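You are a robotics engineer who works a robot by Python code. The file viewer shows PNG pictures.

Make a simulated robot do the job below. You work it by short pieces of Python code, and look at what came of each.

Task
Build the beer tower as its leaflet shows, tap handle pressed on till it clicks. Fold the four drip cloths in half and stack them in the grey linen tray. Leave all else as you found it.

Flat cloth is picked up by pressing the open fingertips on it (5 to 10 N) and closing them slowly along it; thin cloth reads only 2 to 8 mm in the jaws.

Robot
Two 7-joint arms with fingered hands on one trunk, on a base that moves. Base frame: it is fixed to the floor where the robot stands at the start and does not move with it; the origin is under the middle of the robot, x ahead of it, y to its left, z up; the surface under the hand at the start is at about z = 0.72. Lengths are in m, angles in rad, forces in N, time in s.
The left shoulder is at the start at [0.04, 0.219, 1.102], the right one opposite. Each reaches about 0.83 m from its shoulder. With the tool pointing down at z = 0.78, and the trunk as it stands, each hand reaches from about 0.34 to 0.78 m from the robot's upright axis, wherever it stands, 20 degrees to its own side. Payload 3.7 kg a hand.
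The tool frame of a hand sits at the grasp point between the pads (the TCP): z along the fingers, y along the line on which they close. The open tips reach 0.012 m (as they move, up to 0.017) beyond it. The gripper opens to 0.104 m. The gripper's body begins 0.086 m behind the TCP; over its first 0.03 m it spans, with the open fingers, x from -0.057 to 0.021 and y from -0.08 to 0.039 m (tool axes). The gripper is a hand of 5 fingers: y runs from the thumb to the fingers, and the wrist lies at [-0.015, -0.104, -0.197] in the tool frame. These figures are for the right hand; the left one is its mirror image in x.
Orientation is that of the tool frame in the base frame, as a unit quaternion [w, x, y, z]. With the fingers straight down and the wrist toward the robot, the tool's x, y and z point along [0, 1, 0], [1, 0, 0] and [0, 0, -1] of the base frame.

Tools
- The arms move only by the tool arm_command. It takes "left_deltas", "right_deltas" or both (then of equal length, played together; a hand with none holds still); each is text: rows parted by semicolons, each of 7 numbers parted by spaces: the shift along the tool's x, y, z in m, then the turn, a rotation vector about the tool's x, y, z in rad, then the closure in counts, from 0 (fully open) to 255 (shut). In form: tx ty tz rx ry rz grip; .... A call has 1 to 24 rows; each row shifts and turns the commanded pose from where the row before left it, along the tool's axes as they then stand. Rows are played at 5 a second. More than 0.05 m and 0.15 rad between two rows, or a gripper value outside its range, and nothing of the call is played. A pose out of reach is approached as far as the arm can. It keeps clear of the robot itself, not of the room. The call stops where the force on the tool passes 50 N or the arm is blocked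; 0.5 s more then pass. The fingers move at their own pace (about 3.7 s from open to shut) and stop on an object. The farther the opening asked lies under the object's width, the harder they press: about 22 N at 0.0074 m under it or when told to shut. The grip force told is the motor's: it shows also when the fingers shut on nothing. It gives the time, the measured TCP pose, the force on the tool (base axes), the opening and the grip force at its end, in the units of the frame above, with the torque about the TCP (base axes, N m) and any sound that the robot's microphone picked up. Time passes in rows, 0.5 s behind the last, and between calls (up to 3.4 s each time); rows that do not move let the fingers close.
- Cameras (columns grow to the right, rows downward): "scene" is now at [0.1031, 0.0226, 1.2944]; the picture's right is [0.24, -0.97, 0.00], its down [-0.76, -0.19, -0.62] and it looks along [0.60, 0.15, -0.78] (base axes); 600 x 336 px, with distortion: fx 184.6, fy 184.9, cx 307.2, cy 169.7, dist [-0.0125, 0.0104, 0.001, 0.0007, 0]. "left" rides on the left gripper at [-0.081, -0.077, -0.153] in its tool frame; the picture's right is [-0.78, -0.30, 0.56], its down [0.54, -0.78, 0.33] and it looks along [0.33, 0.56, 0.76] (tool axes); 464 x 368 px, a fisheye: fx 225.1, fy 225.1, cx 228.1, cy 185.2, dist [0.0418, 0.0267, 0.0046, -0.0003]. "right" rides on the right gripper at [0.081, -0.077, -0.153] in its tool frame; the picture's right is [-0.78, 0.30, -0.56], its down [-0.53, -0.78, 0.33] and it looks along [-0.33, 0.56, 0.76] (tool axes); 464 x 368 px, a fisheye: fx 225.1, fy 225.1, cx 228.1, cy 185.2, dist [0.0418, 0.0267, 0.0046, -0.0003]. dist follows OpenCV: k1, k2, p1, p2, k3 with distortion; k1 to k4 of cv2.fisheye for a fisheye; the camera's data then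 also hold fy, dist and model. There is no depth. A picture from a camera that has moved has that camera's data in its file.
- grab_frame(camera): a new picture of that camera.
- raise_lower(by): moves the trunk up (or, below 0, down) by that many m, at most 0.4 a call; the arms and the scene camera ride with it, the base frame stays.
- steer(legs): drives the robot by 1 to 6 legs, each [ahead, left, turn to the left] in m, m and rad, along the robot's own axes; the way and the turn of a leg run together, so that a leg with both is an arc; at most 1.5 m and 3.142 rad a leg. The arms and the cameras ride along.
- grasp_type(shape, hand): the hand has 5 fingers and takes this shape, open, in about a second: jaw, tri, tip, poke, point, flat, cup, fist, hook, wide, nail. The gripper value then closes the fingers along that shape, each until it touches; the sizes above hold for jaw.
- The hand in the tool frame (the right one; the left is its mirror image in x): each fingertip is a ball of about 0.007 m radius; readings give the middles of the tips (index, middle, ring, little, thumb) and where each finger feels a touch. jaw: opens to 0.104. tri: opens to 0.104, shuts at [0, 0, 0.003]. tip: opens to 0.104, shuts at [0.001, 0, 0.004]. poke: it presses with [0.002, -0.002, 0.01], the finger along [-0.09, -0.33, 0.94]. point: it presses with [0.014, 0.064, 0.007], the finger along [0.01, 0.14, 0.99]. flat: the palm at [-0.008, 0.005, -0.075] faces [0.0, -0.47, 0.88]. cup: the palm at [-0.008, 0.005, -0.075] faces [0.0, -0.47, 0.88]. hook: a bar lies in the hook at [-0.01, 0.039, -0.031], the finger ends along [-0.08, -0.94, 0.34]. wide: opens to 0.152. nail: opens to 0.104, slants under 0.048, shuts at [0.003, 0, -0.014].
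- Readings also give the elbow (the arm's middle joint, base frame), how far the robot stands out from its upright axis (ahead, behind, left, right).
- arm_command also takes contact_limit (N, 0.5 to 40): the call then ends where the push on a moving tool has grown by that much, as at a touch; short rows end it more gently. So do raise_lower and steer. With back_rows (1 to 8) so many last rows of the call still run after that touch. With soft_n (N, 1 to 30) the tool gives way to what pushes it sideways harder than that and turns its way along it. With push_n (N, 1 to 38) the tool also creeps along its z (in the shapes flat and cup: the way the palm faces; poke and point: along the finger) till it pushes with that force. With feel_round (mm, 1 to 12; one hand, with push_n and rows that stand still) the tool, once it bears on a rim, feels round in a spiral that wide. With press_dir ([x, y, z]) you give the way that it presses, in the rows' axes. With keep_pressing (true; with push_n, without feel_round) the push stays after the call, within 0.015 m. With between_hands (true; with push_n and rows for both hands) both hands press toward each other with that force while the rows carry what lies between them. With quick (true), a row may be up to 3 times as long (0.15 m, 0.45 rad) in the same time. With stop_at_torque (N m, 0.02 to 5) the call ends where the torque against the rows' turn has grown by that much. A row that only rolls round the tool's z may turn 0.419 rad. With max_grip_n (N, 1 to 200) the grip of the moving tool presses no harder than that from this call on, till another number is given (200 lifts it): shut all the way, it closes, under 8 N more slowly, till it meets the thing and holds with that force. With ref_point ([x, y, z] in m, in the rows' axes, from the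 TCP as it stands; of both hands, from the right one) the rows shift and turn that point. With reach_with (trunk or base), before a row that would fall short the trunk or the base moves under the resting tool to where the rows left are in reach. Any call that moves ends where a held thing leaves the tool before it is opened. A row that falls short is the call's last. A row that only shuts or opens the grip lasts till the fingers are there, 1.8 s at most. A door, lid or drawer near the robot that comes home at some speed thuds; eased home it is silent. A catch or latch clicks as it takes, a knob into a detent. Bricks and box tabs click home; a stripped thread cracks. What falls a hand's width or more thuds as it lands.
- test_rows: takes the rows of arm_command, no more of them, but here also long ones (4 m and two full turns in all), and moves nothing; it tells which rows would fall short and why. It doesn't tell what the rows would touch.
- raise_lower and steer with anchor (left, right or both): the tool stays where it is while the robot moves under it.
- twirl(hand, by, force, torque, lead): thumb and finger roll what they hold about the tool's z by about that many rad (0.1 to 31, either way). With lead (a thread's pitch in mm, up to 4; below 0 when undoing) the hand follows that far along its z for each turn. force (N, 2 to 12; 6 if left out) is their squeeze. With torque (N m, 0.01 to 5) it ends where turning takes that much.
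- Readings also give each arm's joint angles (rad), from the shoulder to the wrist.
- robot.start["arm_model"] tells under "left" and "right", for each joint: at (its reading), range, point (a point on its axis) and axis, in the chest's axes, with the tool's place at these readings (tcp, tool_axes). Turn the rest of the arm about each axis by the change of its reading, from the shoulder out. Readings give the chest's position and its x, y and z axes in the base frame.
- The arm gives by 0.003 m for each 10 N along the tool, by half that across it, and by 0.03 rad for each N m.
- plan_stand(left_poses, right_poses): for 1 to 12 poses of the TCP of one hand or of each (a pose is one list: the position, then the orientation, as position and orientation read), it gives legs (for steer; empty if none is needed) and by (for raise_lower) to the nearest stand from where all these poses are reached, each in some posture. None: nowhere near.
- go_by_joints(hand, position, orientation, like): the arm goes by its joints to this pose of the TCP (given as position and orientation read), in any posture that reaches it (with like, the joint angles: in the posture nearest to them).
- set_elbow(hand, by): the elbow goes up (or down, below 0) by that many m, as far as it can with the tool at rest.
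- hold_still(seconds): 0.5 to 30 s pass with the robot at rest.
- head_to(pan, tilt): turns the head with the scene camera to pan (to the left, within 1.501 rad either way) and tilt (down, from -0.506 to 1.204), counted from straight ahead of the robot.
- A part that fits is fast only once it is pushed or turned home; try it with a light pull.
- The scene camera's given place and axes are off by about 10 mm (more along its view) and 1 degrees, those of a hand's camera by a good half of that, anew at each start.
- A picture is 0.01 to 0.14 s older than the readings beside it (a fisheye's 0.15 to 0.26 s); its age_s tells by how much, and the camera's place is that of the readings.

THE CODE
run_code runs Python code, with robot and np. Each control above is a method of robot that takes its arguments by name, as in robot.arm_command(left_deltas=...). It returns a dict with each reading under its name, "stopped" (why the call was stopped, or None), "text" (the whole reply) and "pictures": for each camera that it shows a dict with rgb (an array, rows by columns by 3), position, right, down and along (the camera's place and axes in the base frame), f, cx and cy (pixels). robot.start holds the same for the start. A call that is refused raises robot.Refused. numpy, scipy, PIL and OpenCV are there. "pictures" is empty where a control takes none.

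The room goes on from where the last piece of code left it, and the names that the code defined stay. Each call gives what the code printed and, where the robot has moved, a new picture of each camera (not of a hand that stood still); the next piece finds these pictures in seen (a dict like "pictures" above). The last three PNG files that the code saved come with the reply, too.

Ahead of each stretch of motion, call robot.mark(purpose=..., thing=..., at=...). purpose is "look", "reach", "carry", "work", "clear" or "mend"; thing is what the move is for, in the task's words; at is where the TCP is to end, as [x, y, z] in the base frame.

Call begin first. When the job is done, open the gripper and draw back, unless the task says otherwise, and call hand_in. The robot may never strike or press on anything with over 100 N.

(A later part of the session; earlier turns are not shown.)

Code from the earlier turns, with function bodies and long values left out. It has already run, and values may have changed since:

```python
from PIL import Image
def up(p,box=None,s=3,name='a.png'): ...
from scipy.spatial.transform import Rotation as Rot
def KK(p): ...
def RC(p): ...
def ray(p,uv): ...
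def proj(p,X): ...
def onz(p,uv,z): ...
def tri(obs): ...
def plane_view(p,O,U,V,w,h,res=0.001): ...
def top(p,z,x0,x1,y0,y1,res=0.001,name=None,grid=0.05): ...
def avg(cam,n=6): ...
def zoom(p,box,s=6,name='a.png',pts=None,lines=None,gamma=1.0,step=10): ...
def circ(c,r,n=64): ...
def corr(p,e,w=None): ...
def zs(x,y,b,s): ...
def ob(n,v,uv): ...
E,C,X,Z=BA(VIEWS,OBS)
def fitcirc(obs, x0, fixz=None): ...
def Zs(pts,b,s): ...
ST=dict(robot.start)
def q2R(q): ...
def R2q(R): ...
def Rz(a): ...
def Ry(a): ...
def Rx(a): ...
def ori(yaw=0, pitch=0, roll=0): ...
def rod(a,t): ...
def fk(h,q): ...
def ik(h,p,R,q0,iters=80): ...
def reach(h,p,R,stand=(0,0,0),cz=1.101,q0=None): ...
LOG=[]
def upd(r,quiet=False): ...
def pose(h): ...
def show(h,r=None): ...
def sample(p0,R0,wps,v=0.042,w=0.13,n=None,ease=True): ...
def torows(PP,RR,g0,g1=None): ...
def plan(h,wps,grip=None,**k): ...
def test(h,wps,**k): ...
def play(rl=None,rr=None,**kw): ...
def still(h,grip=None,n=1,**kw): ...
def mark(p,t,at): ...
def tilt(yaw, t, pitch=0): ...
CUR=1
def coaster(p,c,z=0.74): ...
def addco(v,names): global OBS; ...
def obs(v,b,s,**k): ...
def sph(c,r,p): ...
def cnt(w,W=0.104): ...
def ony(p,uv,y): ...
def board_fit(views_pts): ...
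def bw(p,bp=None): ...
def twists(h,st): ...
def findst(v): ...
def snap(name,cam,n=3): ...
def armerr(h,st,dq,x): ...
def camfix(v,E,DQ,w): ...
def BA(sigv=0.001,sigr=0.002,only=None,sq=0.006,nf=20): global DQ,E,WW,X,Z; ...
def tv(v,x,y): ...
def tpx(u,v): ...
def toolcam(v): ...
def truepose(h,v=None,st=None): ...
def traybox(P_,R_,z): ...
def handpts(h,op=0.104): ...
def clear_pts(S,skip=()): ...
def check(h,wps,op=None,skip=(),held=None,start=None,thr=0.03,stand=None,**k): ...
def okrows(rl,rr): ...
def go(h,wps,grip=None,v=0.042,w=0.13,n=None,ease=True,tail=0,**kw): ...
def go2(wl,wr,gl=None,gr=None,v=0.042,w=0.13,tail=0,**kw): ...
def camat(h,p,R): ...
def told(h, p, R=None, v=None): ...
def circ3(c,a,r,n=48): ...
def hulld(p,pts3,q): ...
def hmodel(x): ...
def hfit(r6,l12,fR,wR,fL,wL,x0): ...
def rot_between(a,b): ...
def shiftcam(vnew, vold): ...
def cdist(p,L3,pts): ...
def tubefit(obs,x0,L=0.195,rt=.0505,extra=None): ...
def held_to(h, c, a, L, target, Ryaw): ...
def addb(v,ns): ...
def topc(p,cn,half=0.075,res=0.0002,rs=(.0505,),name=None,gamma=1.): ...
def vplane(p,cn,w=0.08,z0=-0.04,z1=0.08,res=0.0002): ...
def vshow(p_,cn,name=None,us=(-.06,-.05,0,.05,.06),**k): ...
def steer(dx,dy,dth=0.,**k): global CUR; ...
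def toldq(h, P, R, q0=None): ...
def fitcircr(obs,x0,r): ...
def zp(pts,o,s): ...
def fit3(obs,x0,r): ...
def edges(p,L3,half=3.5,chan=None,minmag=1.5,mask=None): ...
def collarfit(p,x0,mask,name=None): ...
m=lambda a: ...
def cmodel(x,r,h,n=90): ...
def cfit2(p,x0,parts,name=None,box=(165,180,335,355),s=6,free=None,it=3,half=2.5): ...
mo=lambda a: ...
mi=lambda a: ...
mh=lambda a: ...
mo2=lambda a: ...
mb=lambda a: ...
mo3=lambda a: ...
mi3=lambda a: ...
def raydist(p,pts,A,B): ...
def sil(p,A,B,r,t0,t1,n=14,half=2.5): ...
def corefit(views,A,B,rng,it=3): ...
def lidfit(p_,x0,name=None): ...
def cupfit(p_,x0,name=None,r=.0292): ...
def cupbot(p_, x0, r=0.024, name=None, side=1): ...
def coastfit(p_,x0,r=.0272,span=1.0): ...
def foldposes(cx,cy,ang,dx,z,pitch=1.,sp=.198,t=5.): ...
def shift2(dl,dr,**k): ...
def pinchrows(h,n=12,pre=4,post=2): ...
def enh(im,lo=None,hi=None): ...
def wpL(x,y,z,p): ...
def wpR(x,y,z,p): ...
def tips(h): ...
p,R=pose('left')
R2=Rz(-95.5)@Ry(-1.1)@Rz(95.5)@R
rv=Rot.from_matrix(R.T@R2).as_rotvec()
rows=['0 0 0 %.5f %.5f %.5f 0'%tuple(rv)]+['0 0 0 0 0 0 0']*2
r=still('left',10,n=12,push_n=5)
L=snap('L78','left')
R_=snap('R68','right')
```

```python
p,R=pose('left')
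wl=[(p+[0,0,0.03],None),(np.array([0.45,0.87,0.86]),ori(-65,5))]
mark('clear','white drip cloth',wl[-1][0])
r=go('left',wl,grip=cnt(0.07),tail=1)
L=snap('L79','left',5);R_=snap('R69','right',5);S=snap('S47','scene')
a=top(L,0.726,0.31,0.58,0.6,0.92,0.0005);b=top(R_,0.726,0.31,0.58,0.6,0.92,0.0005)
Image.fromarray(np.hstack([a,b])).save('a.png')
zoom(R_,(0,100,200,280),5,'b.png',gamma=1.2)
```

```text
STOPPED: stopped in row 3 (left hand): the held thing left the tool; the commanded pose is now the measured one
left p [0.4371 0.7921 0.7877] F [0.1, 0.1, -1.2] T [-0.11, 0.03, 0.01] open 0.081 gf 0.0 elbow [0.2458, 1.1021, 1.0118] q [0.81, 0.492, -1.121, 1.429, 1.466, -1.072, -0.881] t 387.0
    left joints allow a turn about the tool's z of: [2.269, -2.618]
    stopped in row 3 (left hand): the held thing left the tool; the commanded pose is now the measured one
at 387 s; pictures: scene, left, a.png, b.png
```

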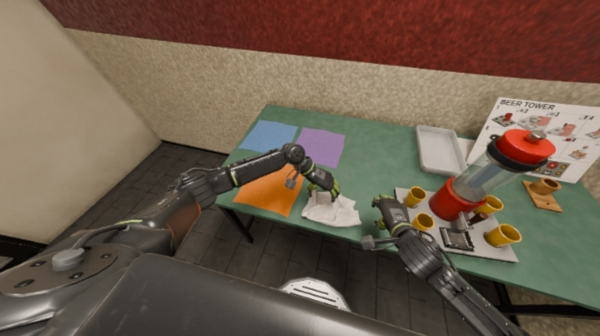

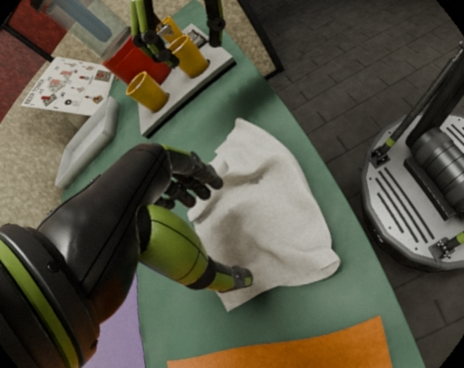

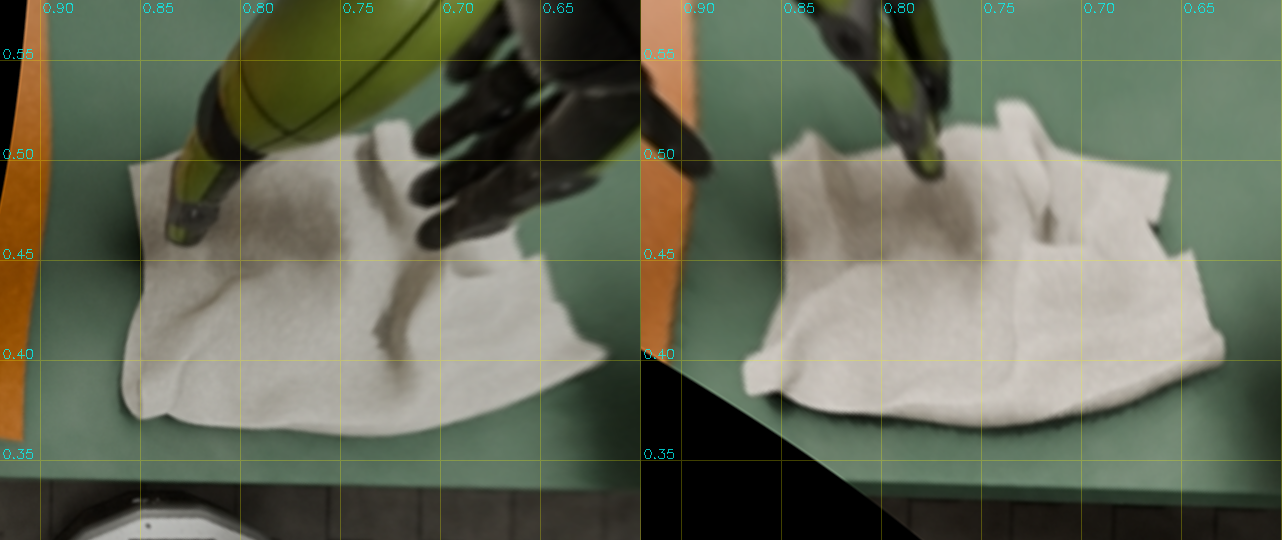

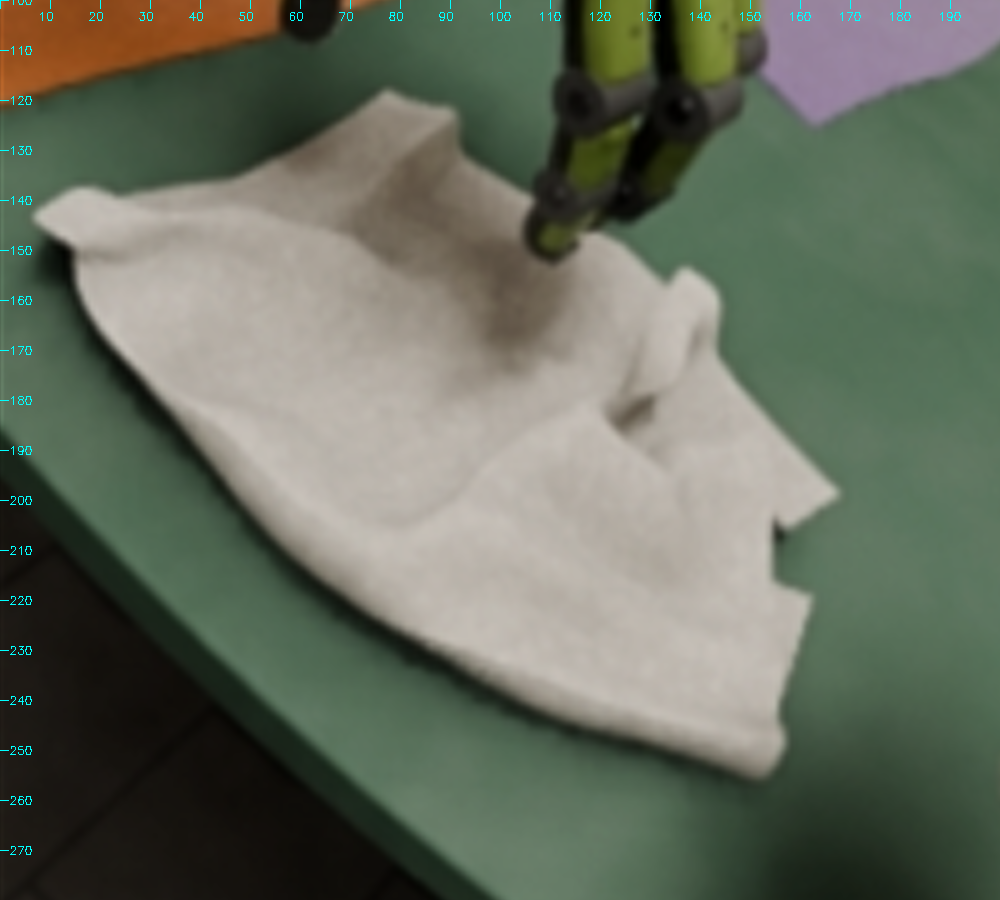

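```python
def rel(P,st): return Rz(-st[2])@(np.array(P,float)-[st[0],st[1],0])
def wld(P,st): return Rz(st[2])@np.array(P,float)+[st[0],st[1],0]
def stand_now():
    x,y,th=ST['robot x, y, heading'];return (x,y,np.degrees(th))
def armsets(h,p,R,q,st,cz,op):
    HP=handpts(h,op);Rb=Rz(st[2]);cp=np.array([st[0],st[1],cz]);pts=fk(h,q)[2]@Rb.T+cp
    return {'hand':np.c_[p+HP[:,:3]@R.T,HP[:,3]],'arm':np.array([(*(pts[3]+(pts[5]-pts[3])*t),.06-.013*t) for t in np.linspace(0,1,8)]+[(*(pts[1]+(pts[3]-pts[1])*t),.06) for t in np.linspace(0,1,6)])}
def drivecheck(stands,arms=None,thr=0.1):
    s0=stand_now();cz=ST['chest position'][2];arms=arms or {}
    A={}
    for h in('left','right'):
        p,R,q=arms.get(h,(*pose(h),np.array(ST[h+'_joint angles'])));A[h]=(rel(p,s0),Rz(-s0[2])@R,q)
    SS=np.array([s0]+list(stands));best={}
    for i in range(len(SS)-1):
        for f in np.linspace(0,1,16):
            st=SS[i]*(1-f)+SS[i+1]*f
            for h,(p,R,q) in A.items():
                for part,S_ in armsets(h,wld(p,st),Rz(st[2])@R,q,st,cz,0.07).items():
                    for n,c in clear_pts(S_,()).items():
                        if c<best.get((h,part,n),(9,))[0]: best[(h,part,n)]=(round(float(c),3),round(i+f,2))
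    print({'-'.join(k):v for k,v in best.items() if v[0]<thr})
TS=(0.20,0.53,-55.)
s0=stand_now()
hov=np.array([0.86,0.43,0.87]);Rh=ori(-90,12)
p1=wld(rel(hov,TS),s0);R1=Rz(s0[2]-TS[2])@Rh;print(p1)
e=check('left',[(pose('left')[0]+[0.01,0.08,0.06],ori(-65,6)),(p1,R1)]);test('left',[(pose('left')[0]+[0.01,0.08,0.06],ori(-65,6)),(p1,R1)])
drivecheck([(0.02,0.67,-42),TS],{'left':e})
drivecheck([TS],{'left':e})
# tray picture from above
for n in('R34','L43','L51'): print(n,C[n]['position'].round(3))
ims=[top(C[n],0.76,0.66,1.08,0.12,0.45,0.0007) for n in('R34','L51','S47')]
Image.fromarray(np.hstack(ims)).save('a.png')
```

```text
[0.4504 1.2314 0.87  ]
left n 24 ik err 0.0 q [ 0.06  1.2  -0.13  1.35  1.96 -0.89 -1.09] elbow [0.059 1.261 1.088] {}
14 every row is in reach
left fingertips at the last pose, as now bent (base frame): [[0.482, 1.202, 0.874], [0.491, 1.217, 0.874], [0.501, 1.23, 0.878], [0.508, 1.244, 0.891], [0.415, 1.256, 0.857]]
{'right-hand-handle': (0.099, np.float64(0.53)), 'right-hand-cupB': (0.093, np.float64(1.87)), 'right-hand-cupC': (0.038, np.float64(0.4))}
{'right-hand-tube': (0.057, np.float64(0.47)), 'right-hand-base': (0.047, np.float64(0.47)), 'right-hand-tap0': (0.046, np.float64(0.53)), 'right-hand-tap1': (0.036, np.float64(0.53)), 'right-hand-tap2': (0.016, np.float64(0.53)), 'right-hand-tap3': (0.027, np.float64(0.53)), 'right-hand-handle': (-0.001, np.float64(0.53)), 'right-hand-cupD': (0.071, np.float64(0.27)), 'right-hand-cupB': (0.045, np.float64(0.73)), 'right-hand-cupC': (0.033, np.float64(0.33))}
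R34 [0.453 0.24  1.4  ]
L43 [0.456 0.356 1.26 ]
L51 [0.452 0.399 1.311]
at 387 s; pictures: scene, a.png
```

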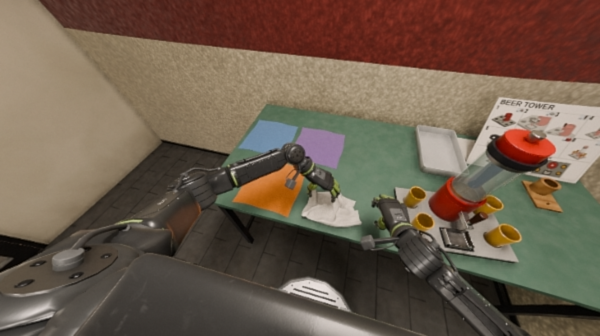

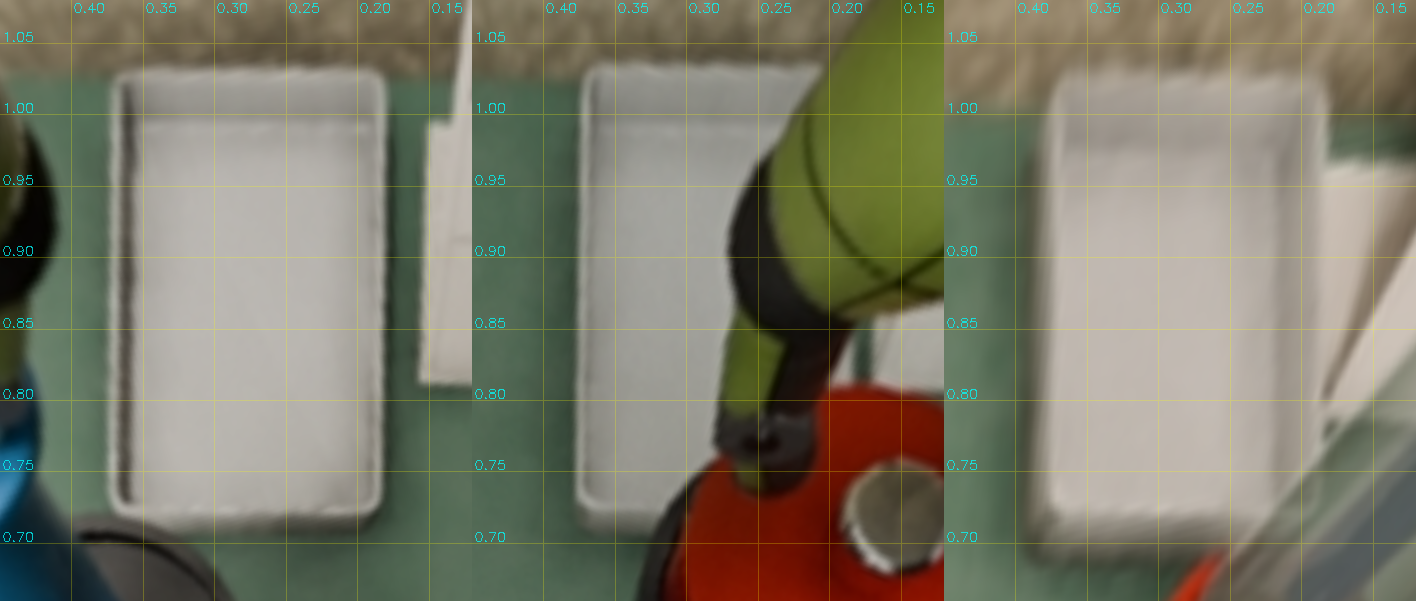

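```python
drivecheck([(-0.005,0.69,-40),TS],{'left':e})
def drive(stands,**k):
    global CUR
    s=stand_now();legs=[]
    for t in stands:
        dth=np.radians(t[2]-s[2]);v=Rz(-s[2])@[t[0]-s[0],t[1]-s[1],0]
        legs.append([float(v[0]),float(v[1]),float(dth)]);s=t
    print(np.round(legs,3))
    r=upd(robot.steer(legs=legs,**k));CUR+=1
    print('robot',np.round(stand_now(),4),'t',ST['time_s'],[l for l in r['text'].split('\n') if l.split(':')[0] not in robot.start]);return r
print(robot.steer.__doc__)
print([ (r['robot x, y, heading']) for r in LOG if 'robot x, y, heading' in r][-1])
```

```text
{'right-hand-cupB': (0.093, np.float64(1.87)), 'right-hand-cupC': (0.043, np.float64(0.4))}
None
[-0.0096, 0.7477, 0.001]
at 387 s; pictures: none, as the robot has not moved
```

```python
def drive(stands,**k):
    global CUR
    s=stand_now();legs=[]
    for t in stands:
        a=np.radians(t[2]-s[2]);v=Rz(-s[2])@[t[0]-s[0],t[1]-s[1],0]
        if abs(a)>1e-3: v=Rz(-np.degrees(a)/2)@v*(a/2)/np.sin(a/2)
        legs.append([float(v[0]),float(v[1]),float(a)]);s=t
    print(np.round(legs,3))
    r=upd(robot.steer(legs=legs,**k));CUR+=1
    print('robot',np.round(stand_now(),4),'t',ST['time_s'],[l for l in r['text'].split('\n') if l.split(':')[0] not in robot.start]);return r
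mark('reach','grey linen tray',hov)
r=go('left',[(pose('left')[0]+[0.01,0.08,0.06],ori(-65,6)),(p1,R1)],grip=cnt(0.05))
if not r.get('stopped'):
    r=drive([(-0.005,0.69,-40),TS]);show('left');show('right')
```

```text
left p [0.4502 1.2319 0.8693] F [0.0, 0.4, 0.2] T [-0.02, 0.01, -0.02] open 0.05 gf 0.0 elbow [0.0679, 1.2769, 1.138] q [0.278, 1.37, -0.579, 1.36, 2.285, -0.724, -1.223] t 390.9
    left joints allow a turn about the tool's z of: [2.094, -0.349]
[[ 0.025 -0.054 -0.699]
 [ 0.257  0.043 -0.262]]
robot [  0.2005   0.5302 -54.6029] t 395.2 []
left p [0.8618 0.436  0.8689] F [0.4, 0.3, 0.2] T [-0.02, 0.04, -0.03] open 0.05 gf 0.1 elbow [0.676, 0.7749, 1.138] q [0.283, 1.368, -0.579, 1.358, 2.279, -0.726, -1.22] t 395.2
right p [0.3192 0.128  0.8491] F [0.0, 0.2, 0.0] T [-0.03, 0.01, -0.06] open 0.0398 gf 0.0 elbow [-0.1052, 0.228, 0.965] q [0.066, 0.752, -0.738, 2.302, -0.136, -1.073, 0.956] t 395.2
at 395 s; pictures: scene, right, left
```

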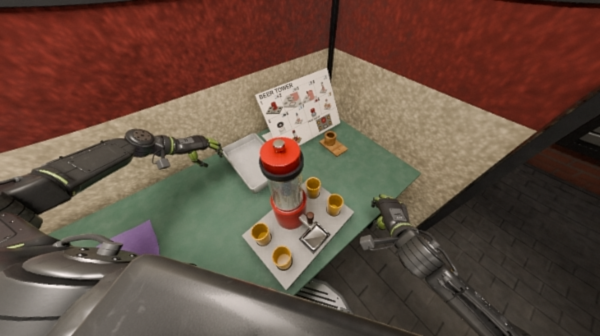

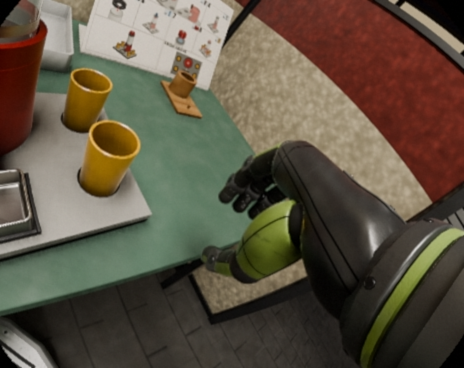

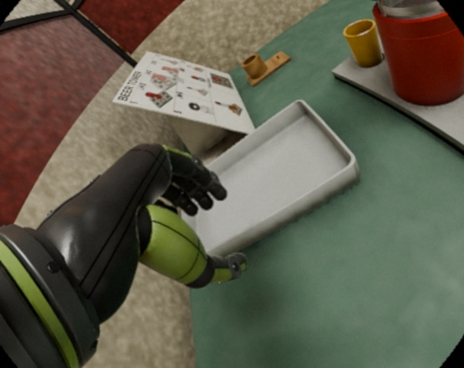

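```python
L=snap('L80','left',5);S=snap('S48','scene',5)
zoom(L,(190,80,380,270),5,'a.png')
a=top(L,0.76,0.66,1.08,0.12,0.45,0.0006);b=top(S,0.76,0.66,1.08,0.12,0.45,0.0006)
Image.fromarray(np.hstack([a,b])).save('b.png')
print(truepose('left','L80')[0])
```

```text
[0.8652 0.437  0.8723]
at 395 s; pictures: a.png, b.png
```

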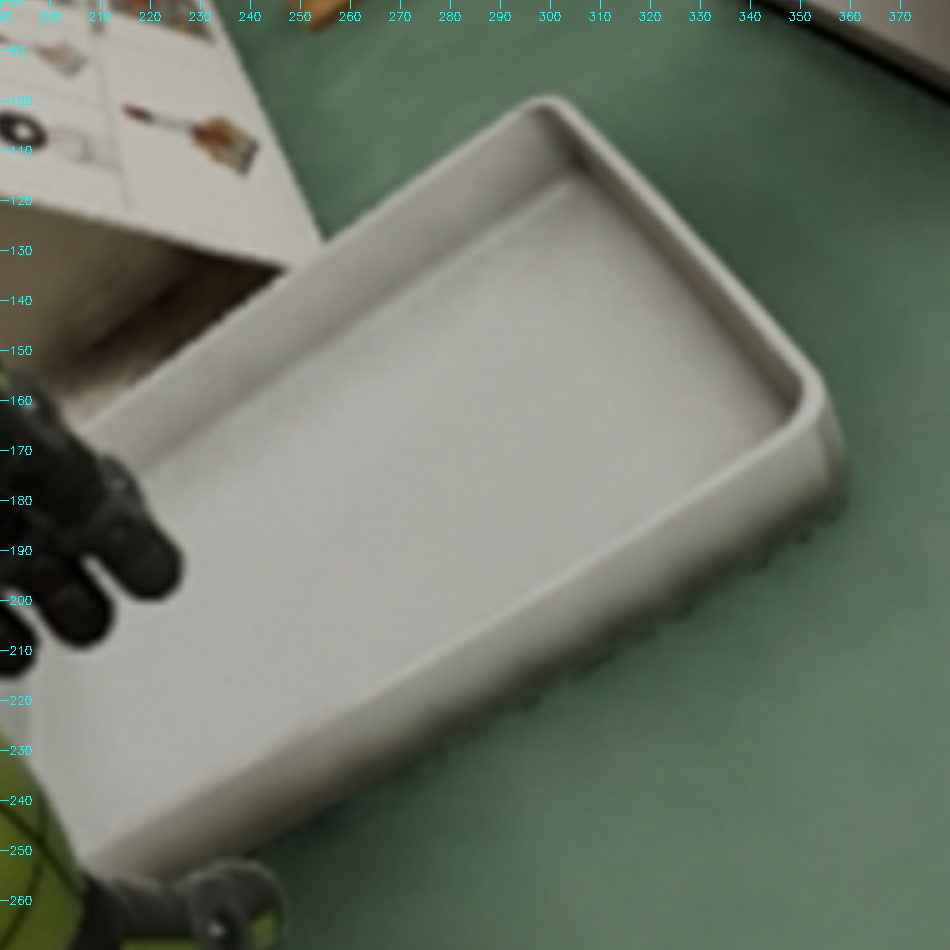

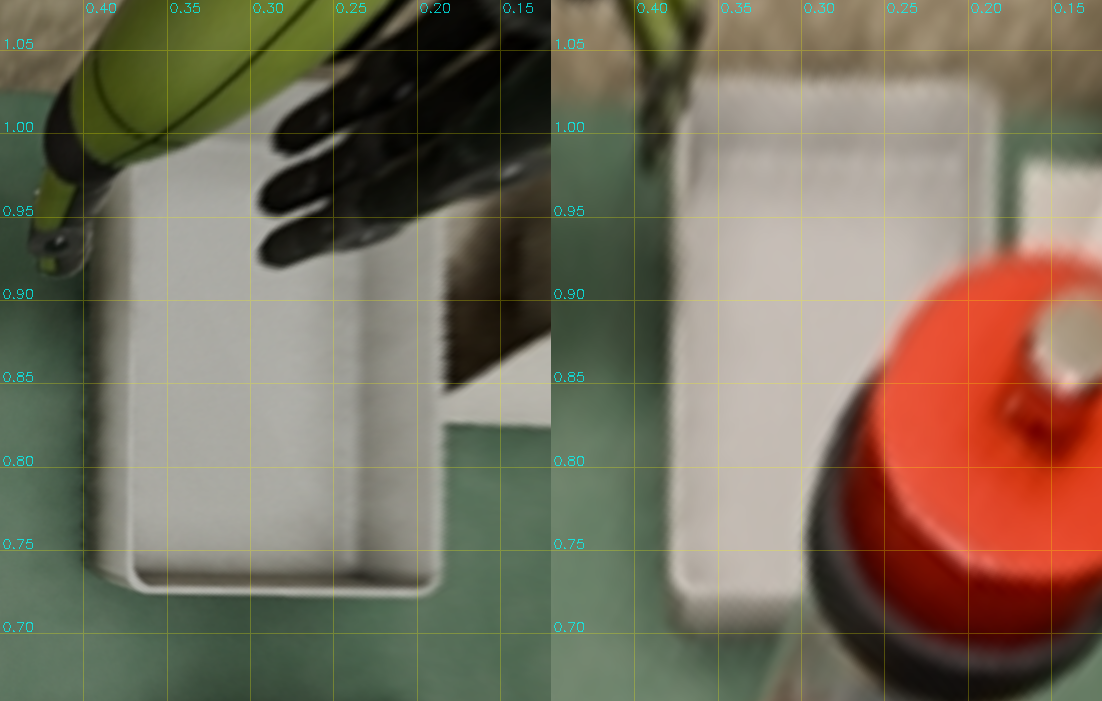

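```python
TRAY0=np.array([0.879,0.278,-0.5])
def trayc(T,hx=0.157,hy=0.095): return np.array([np.array([T[0],T[1],0])+Rz(T[2])@[a*hx,b*hy,0] for a,b in((1,1),(-1,1),(-1,-1),(1,-1))])[:,:2]
TRAY1=np.array([0.808,0.552,64.5])
def grip_of(T,z=0.7425): return np.array([T[0],T[1],z])+Rz(T[2])@[-0.006,0.092,0],ori(T[2]-90,3)
g0=grip_of(TRAY0)[0];g1=grip_of(TRAY1)[0];print(g0,g1)
# arc of the grip: leaves along the wall's normal
def arc(f):
    a0=np.radians(TRAY0[2]+90);a1=np.radians(TRAY1[2]+90);m=0.29
    h00=2*f**3-3*f**2+1;h10=f**3-2*f**2+f;h01=-2*f**3+3*f**2;h11=f**3-f**2
    g=h00*g0+h01*g1+m*h10*np.array([np.cos(a0+.15),np.sin(a0+.15),0])+m*h11*np.array([np.cos(a1-.2),np.sin(a1-.2),0])
    an=TRAY0[2]+(TRAY1[2]-TRAY0[2])*f
    c=g-Rz(an)@[-0.006,0.092,0];return np.array([c[0],c[1],an])
for f in np.linspace(0,1,7): print(arc(f).round(3),trayc(arc(f)).round(3).tolist())
gp,gR=toldq('left',*grip_of(TRAY0));print(gp)
wl=[(gp+[0,0.004,0.05],gR),(gp,gR)]
W=[toldq('left',*grip_of(arc(f))) for f in np.linspace(0,1,6)[1:]]
e=check('left',wl+W,thr=0.08);test('left',wl+W)
```

```text
[0.8738 0.37   0.7425] [0.7224 0.5862 0.7425]
[ 0.879  0.278 -0.5  ] [[1.037, 0.372], [0.723, 0.374], [0.721, 0.184], [1.035, 0.182]]
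[ 0.886  0.326 10.333] [[1.023, 0.447], [0.714, 0.391], [0.748, 0.204], [1.057, 0.261]]
[ 0.884  0.372 21.167] [[0.997, 0.517], [0.704, 0.404], [0.772, 0.227], [1.065, 0.34]]
[ 0.876  0.417 32.   ] [[0.959, 0.581], [0.692, 0.415], [0.793, 0.254], [1.059, 0.42]]
[ 0.86   0.462 42.833] [[0.91, 0.639], [0.68, 0.425], [0.809, 0.286], [1.04, 0.499]]
[ 0.837  0.507 53.667] [[0.854, 0.69], [0.668, 0.437], [0.821, 0.324], [1.007, 0.577]]
[ 0.808  0.552 64.5  ] [[0.79, 0.735], [0.655, 0.451], [0.826, 0.369], [0.961, 0.653]]
[0.8713 0.3678 0.7408]
left n 22 ik err 0.0 q [-0.71  0.37  0.46  2.06  0.31 -0.85  0.42] elbow [0.403 0.841 0.972] {'hand-table': (0.007, 22)}
14 every row is in reach
left fingertips at the last pose, as now bent (base frame): [[0.744, 0.569, 0.739], [0.751, 0.584, 0.739], [0.759, 0.598, 0.743], [0.767, 0.612, 0.756], [0.688, 0.602, 0.737]]
at 395 s; pictures: scene
```

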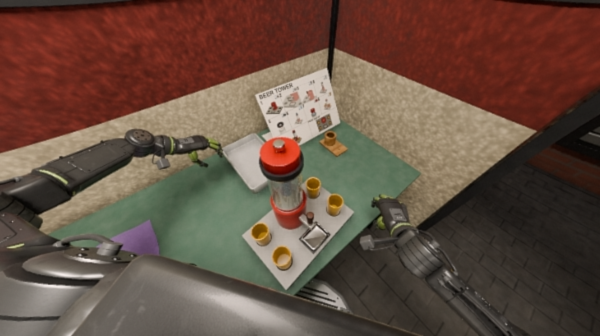

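```python
mark('reach','grey linen tray',gp)
r=go('left',[(gp+[0,0.004,0.05],gR),(gp,gR)],grip=cnt(0.04),v=0.03,tail=1)
L=snap('L81','left',3)
zoom(L,(120,80,400,340),3.5,'a.png')
print(truepose('left','L81')[0])
```

```text
left p [0.8709 0.3684 0.7411] F [0.2, 0.2, 0.2] T [-0.01, 0.01, -0.02] open 0.0415 gf 0.1 elbow [0.6741, 0.657, 1.0411] q [0.607, 0.894, -0.737, 0.866, 1.838, -0.834, -1.206] t 397.2
    left joints allow a turn about the tool's z of: [0.349, -0.349]
[0.8735 0.3706 0.7428]
at 397 s; pictures: scene, left, a.png
```

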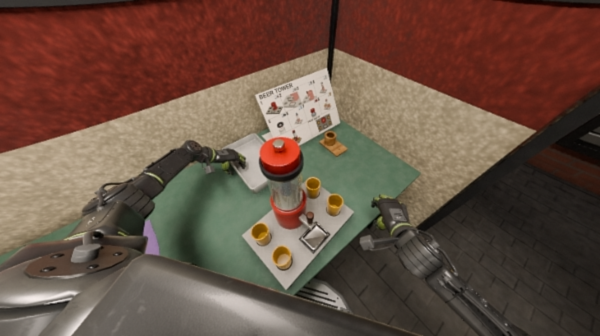

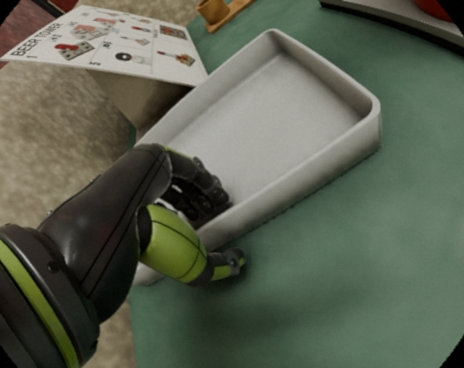

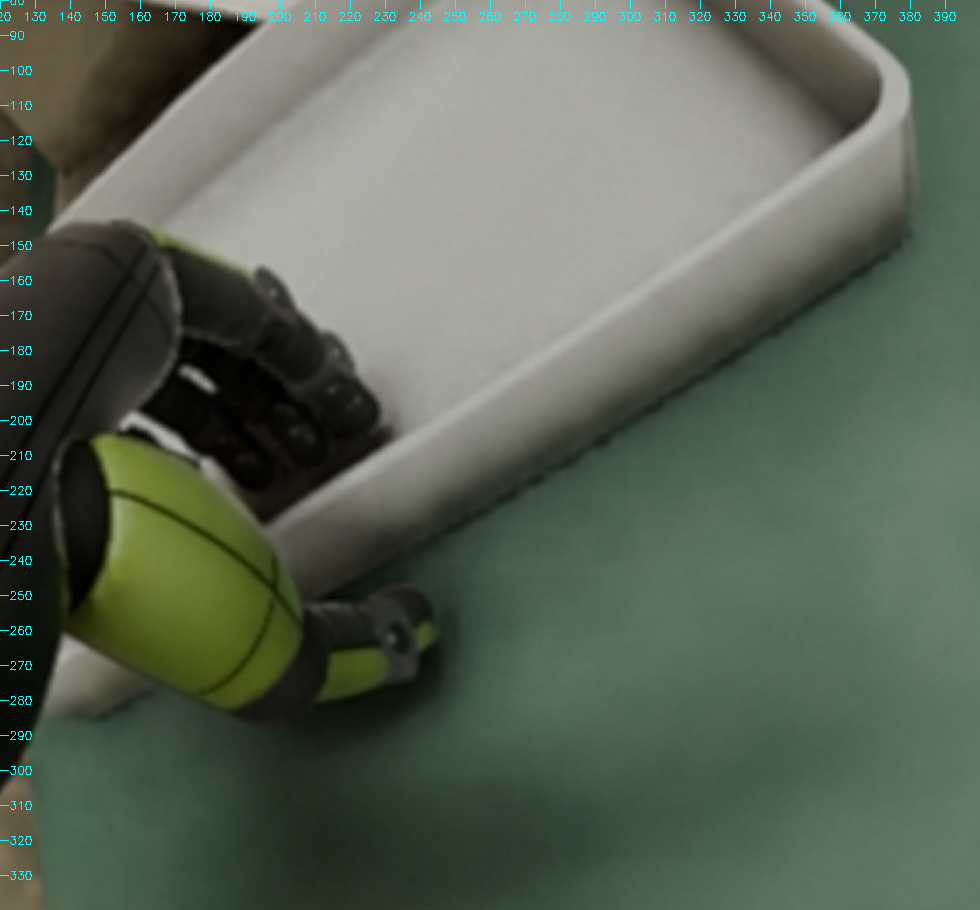

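```python
r=still('left',255,n=3,max_grip_n=22);print(ST['left_touch'])
L=snap('L82','left',3)
zoom(L,(120,20,400,300),3.5,'a.png')
```

```text
left p [0.8695 0.368  0.7417] F [-1.5, -0.4, 0.3] T [0.01, 0.05, -0.2] open 0.002 gf 21.9 elbow [0.674, 0.6572, 1.042] q [0.609, 0.894, -0.738, 0.867, 1.838, -0.838, -1.206] t 400.1
    left_mean force: [0.06, -0.25, 0.13]
    left_touch: [[-0.0034, -0.0033, 0.0018], [0.0122, -0.003, 0.003], [0.0286, -0.0024, 0.0001], [0.0432, -0.0022, -0.0133], [-0.001, -0.0077, 0.0015]]
    right_mean force: [-0.15, 0.21, -0.07]
    left joints allow a turn about the tool's z of: [0.349, -0.349]
[[-0.0034, -0.0033, 0.0018], [0.0122, -0.003, 0.003], [0.0286, -0.0024, 0.0001], [0.0432, -0.0022, -0.0133], [-0.001, -0.0077, 0.0015]]
at 400 s; pictures: scene, left, a.png
```

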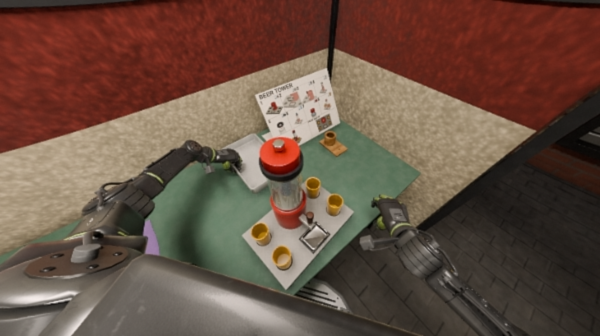

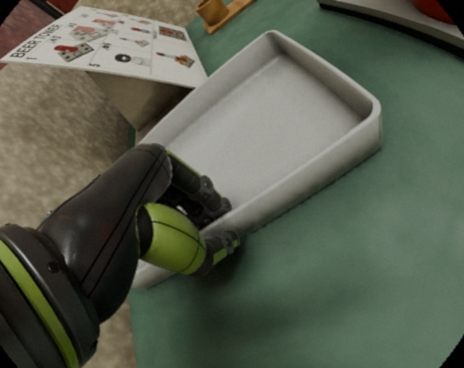

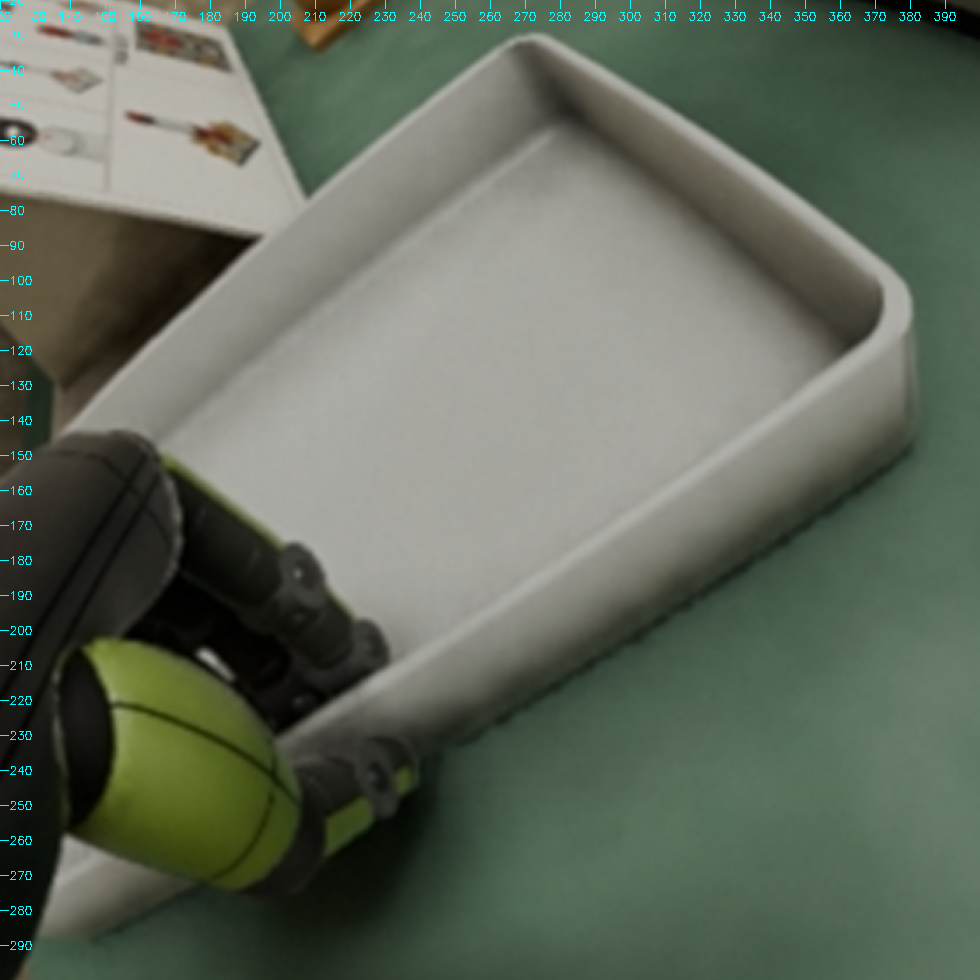

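```python
def arc(f):
    a0=np.radians(TRAY0[2]+90);a1=np.radians(TRAY1[2]+90);m=0.28
    h00=2*f**3-3*f**2+1;h10=f**3-2*f**2+f;h01=-2*f**3+3*f**2;h11=f**3-f**2
    g=h00*g0+h01*g1+m*h10*np.array([np.cos(a0+.25),np.sin(a0+.25),0])+m*h11*np.array([np.cos(a1-.25),np.sin(a1-.25),0])
    an=TRAY0[2]+(TRAY1[2]-TRAY0[2])*f
    c=g-Rz(an)@[-0.006,0.092,0];return np.array([c[0],c[1],an])
W=[toldq('left',*grip_of(arc(f))) for f in np.linspace(0,1,6)[1:]]
mark('carry','grey linen tray',W[-1][0])
r=go('left',W[:1],v=0.012,contact_limit=9)
```

```text
left p [0.8537 0.4194 0.7412] F [0.4, -2.4, 1.4] T [0.02, 0.01, -0.12] open 0.001 gf 22.4 elbow [0.6719, 0.7299, 1.0692] q [0.387, 1.115, -0.782, 1.21, 1.827, -0.538, -0.843] t 402.6
    left_touch: [[-0.0071, -0.0017, 0.0028], [0.0112, -0.0032, 0.0029], [0.0285, -0.0024, 0.0], [0.0415, -0.0025, -0.013], [-0.0004, -0.0088, 0.0021]]
    left joints allow a turn about the tool's z of: [0.873, 0.0]
at 403 s; pictures: scene, left
```

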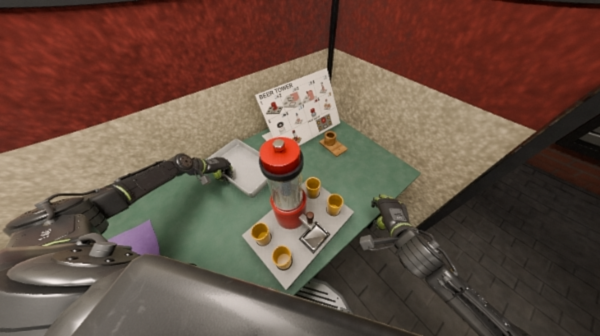

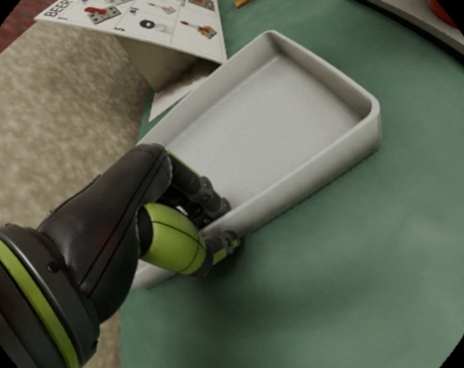

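```python
test('left',W[1:],v=0.02,w=0.09)
r=go('left',W[1:],v=0.02,w=0.09,tail=1)
L=snap('L83','left',3);S=snap('S49','scene',3)
a=top(L,0.76,0.55,1.08,0.25,0.85,0.0009);b=top(S,0.76,0.55,1.08,0.25,0.85,0.0009)
Image.fromarray(np.hstack([a,b])).save('b.png')
```

```text
13 every row is in reach
left fingertips at the last pose, as now bent (base frame): [[0.717, 0.574, 0.739], [0.725, 0.591, 0.739], [0.732, 0.605, 0.741], [0.738, 0.618, 0.753], [0.707, 0.585, 0.739]]
left p [0.7189 0.5805 0.7439] F [2.2, -2.8, 4.2] T [0.1, 0.15, -0.19] open 0.001 gf 22.2 elbow [0.5209, 0.8879, 1.0671] q [-0.913, 0.878, 0.213, 2.068, 0.028, -0.744, 1.229] t 405.7
    left_touch: [[-0.0076, -0.0018, 0.0028], [0.0103, -0.0037, 0.0031], [0.0269, -0.0045, -0.0014], [0.0423, -0.004, -0.0119], [-0.0013, -0.0073, 0.0018]]
    left joints allow a turn about the tool's z of: [0.524, -4.712]
at 406 s; pictures: scene, left, b.png
```

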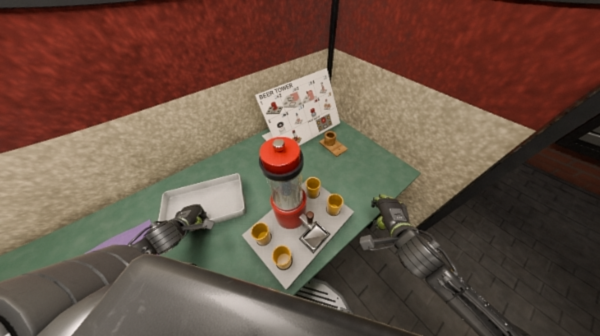

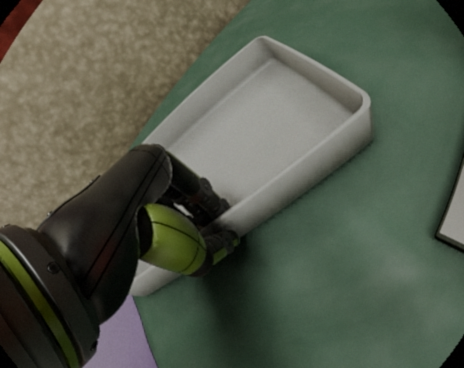

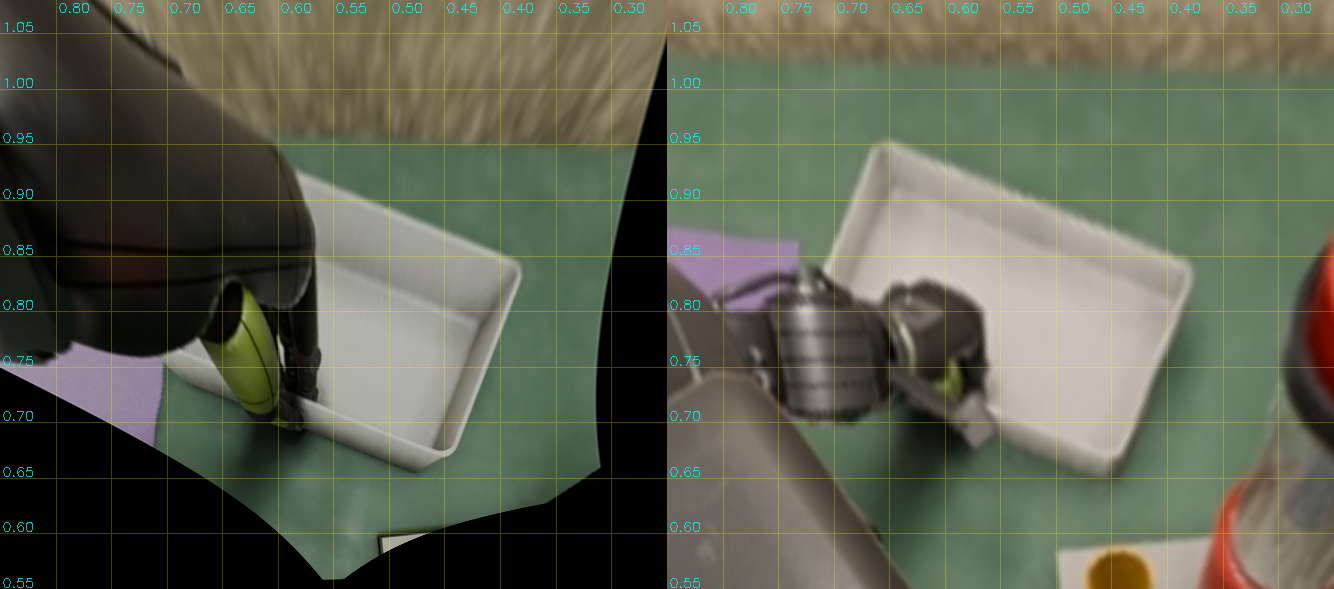

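```python
p,R=pose('left');TG=(p.copy(),R.copy(),list(ST['left_joint angles']),stand_now())
mark('clear','grey linen tray',p+[0,0,0.1])
r=still('left',cnt(0.04),n=1)
r=go('left',[(p+[0,0,0.045],None),(p+[-0.01,0.0,0.11],ori(-40,12))],grip=cnt(0.06),v=0.035)
L=snap('L84','left',3);S=snap('S50','scene',3)
a=top(L,0.76,0.55,1.08,0.25,0.85,0.0009);b=top(S,0.76,0.55,1.08,0.25,0.85,0.0009)
Image.fromarray(np.hstack([a,b])).save('b.png')
drivecheck([(-0.005,0.69,-40),(-0.02,0.745,0)])
```

```text
left p [0.7197 0.58   0.7433] F [0.5, 0.0, 1.1] T [0.06, 0.13, -0.05] open 0.0393 gf 0.1 elbow [0.5211, 0.887, 1.0661] q [-0.906, 0.878, 0.211, 2.065, 0.031, -0.744, 1.225] t 408.0
    left_mean force: [0.34, -0.28, 1.44]
    right_mean force: [-0.02, 0.34, -0.25]
    left joints allow a turn about the tool's z of: [0.524, -4.712]
left p [0.707  0.5815 0.8521] F [0.6, 0.1, 0.9] T [0.07, 0.12, -0.07] open 0.0585 gf 0.0 elbow [0.449, 0.921, 1.0941] q [-1.159, 0.674, 0.663, 2.335, 0.424, -0.606, 0.62] t 409.7
    left joints allow a turn about the tool's z of: [0.0, -2.269]
{'right-hand-cupB': (0.089, np.float64(0.07)), 'right-hand-cupC': (0.048, np.float64(1.6))}
at 410 s; pictures: scene, left, b.png
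```

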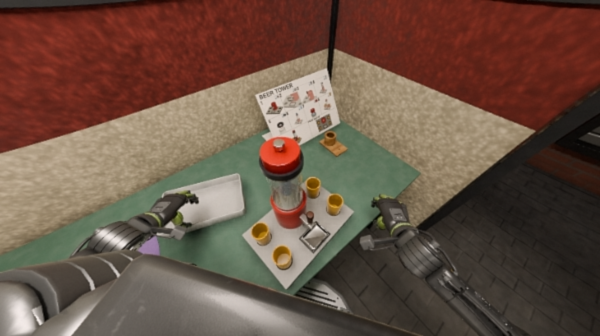

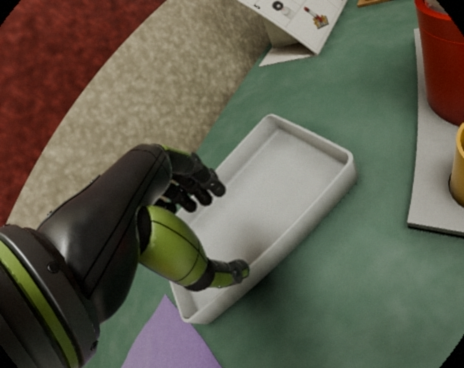

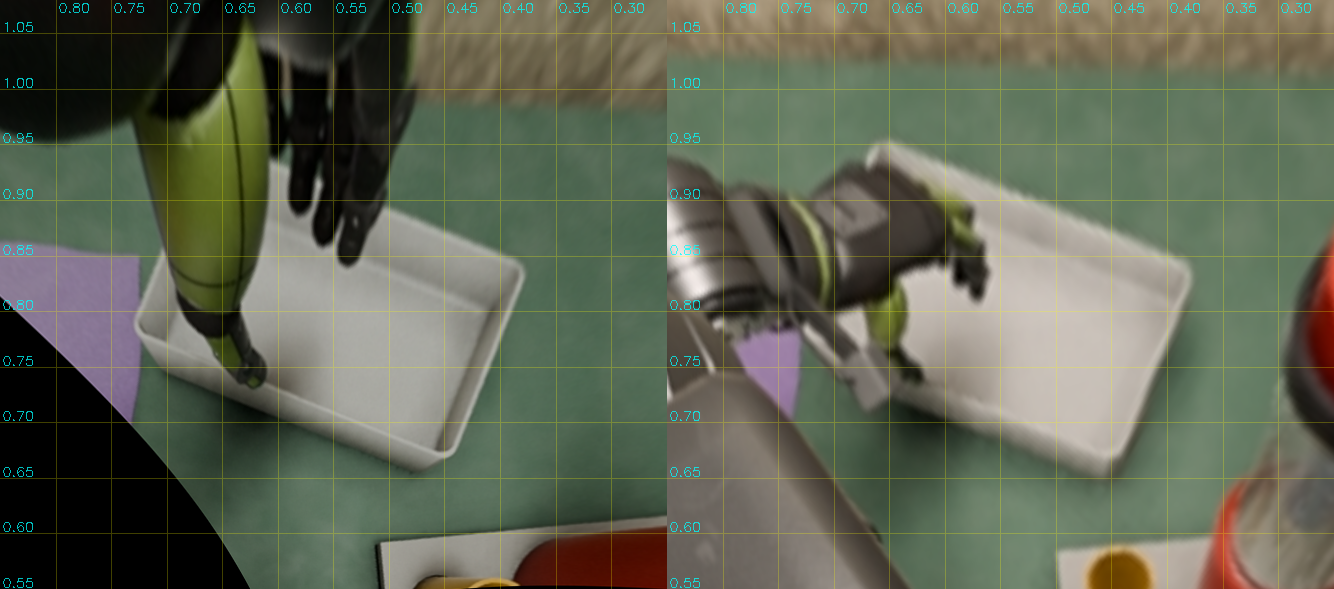

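```python
TRAYN=np.array([0.813,0.555,67.7])
mark('mend','white drip cloth',[0.39,0.745,0.735])
r=drive([(-0.005,0.69,-40),(-0.02,0.745,0)]);show('left');show('right')
robot.hold_still(seconds=0.5) if False else None
L=snap('L85','left',4);R_=snap('R70','right',4);S=snap('S51','scene',4)
a=top(L,0.726,0.31,0.58,0.58,0.92,0.0006);b=top(R_,0.726,0.31,0.58,0.58,0.92,0.0006);c=top(S,0.726,0.31,0.58,0.58,0.92,0.0006)
Image.fromarray(np.hstack([a,b,c])).save('a.png')
zoom(R_,(0,100,200,280),5,'b.png',gamma=1.2)
```

```text
[[-0.257 -0.043  0.255]
 [-0.034  0.048  0.698]]
robot [-0.0181  0.7479  0.0573] t 413.6 []
left p [0.2365 1.1865 0.852 ] F [0.3, 0.6, 1.1] T [-0.07, 0.16, -0.08] open 0.0587 gf 0.1 elbow [-0.1902, 1.1739, 1.094] q [-1.159, 0.674, 0.663, 2.334, 0.424, -0.606, 0.623] t 413.6
right p [0.3786 0.6072 0.8499] F [-0.3, 0.1, -0.1] T [-0.03, -0.05, -0.06] open 0.0398 gf 0.0 elbow [0.0519, 0.3209, 0.9651] q [0.066, 0.75, -0.738, 2.304, -0.136, -1.075, 0.956] t 413.6
at 414 s; pictures: scene, right, left, a.png, b.png
```

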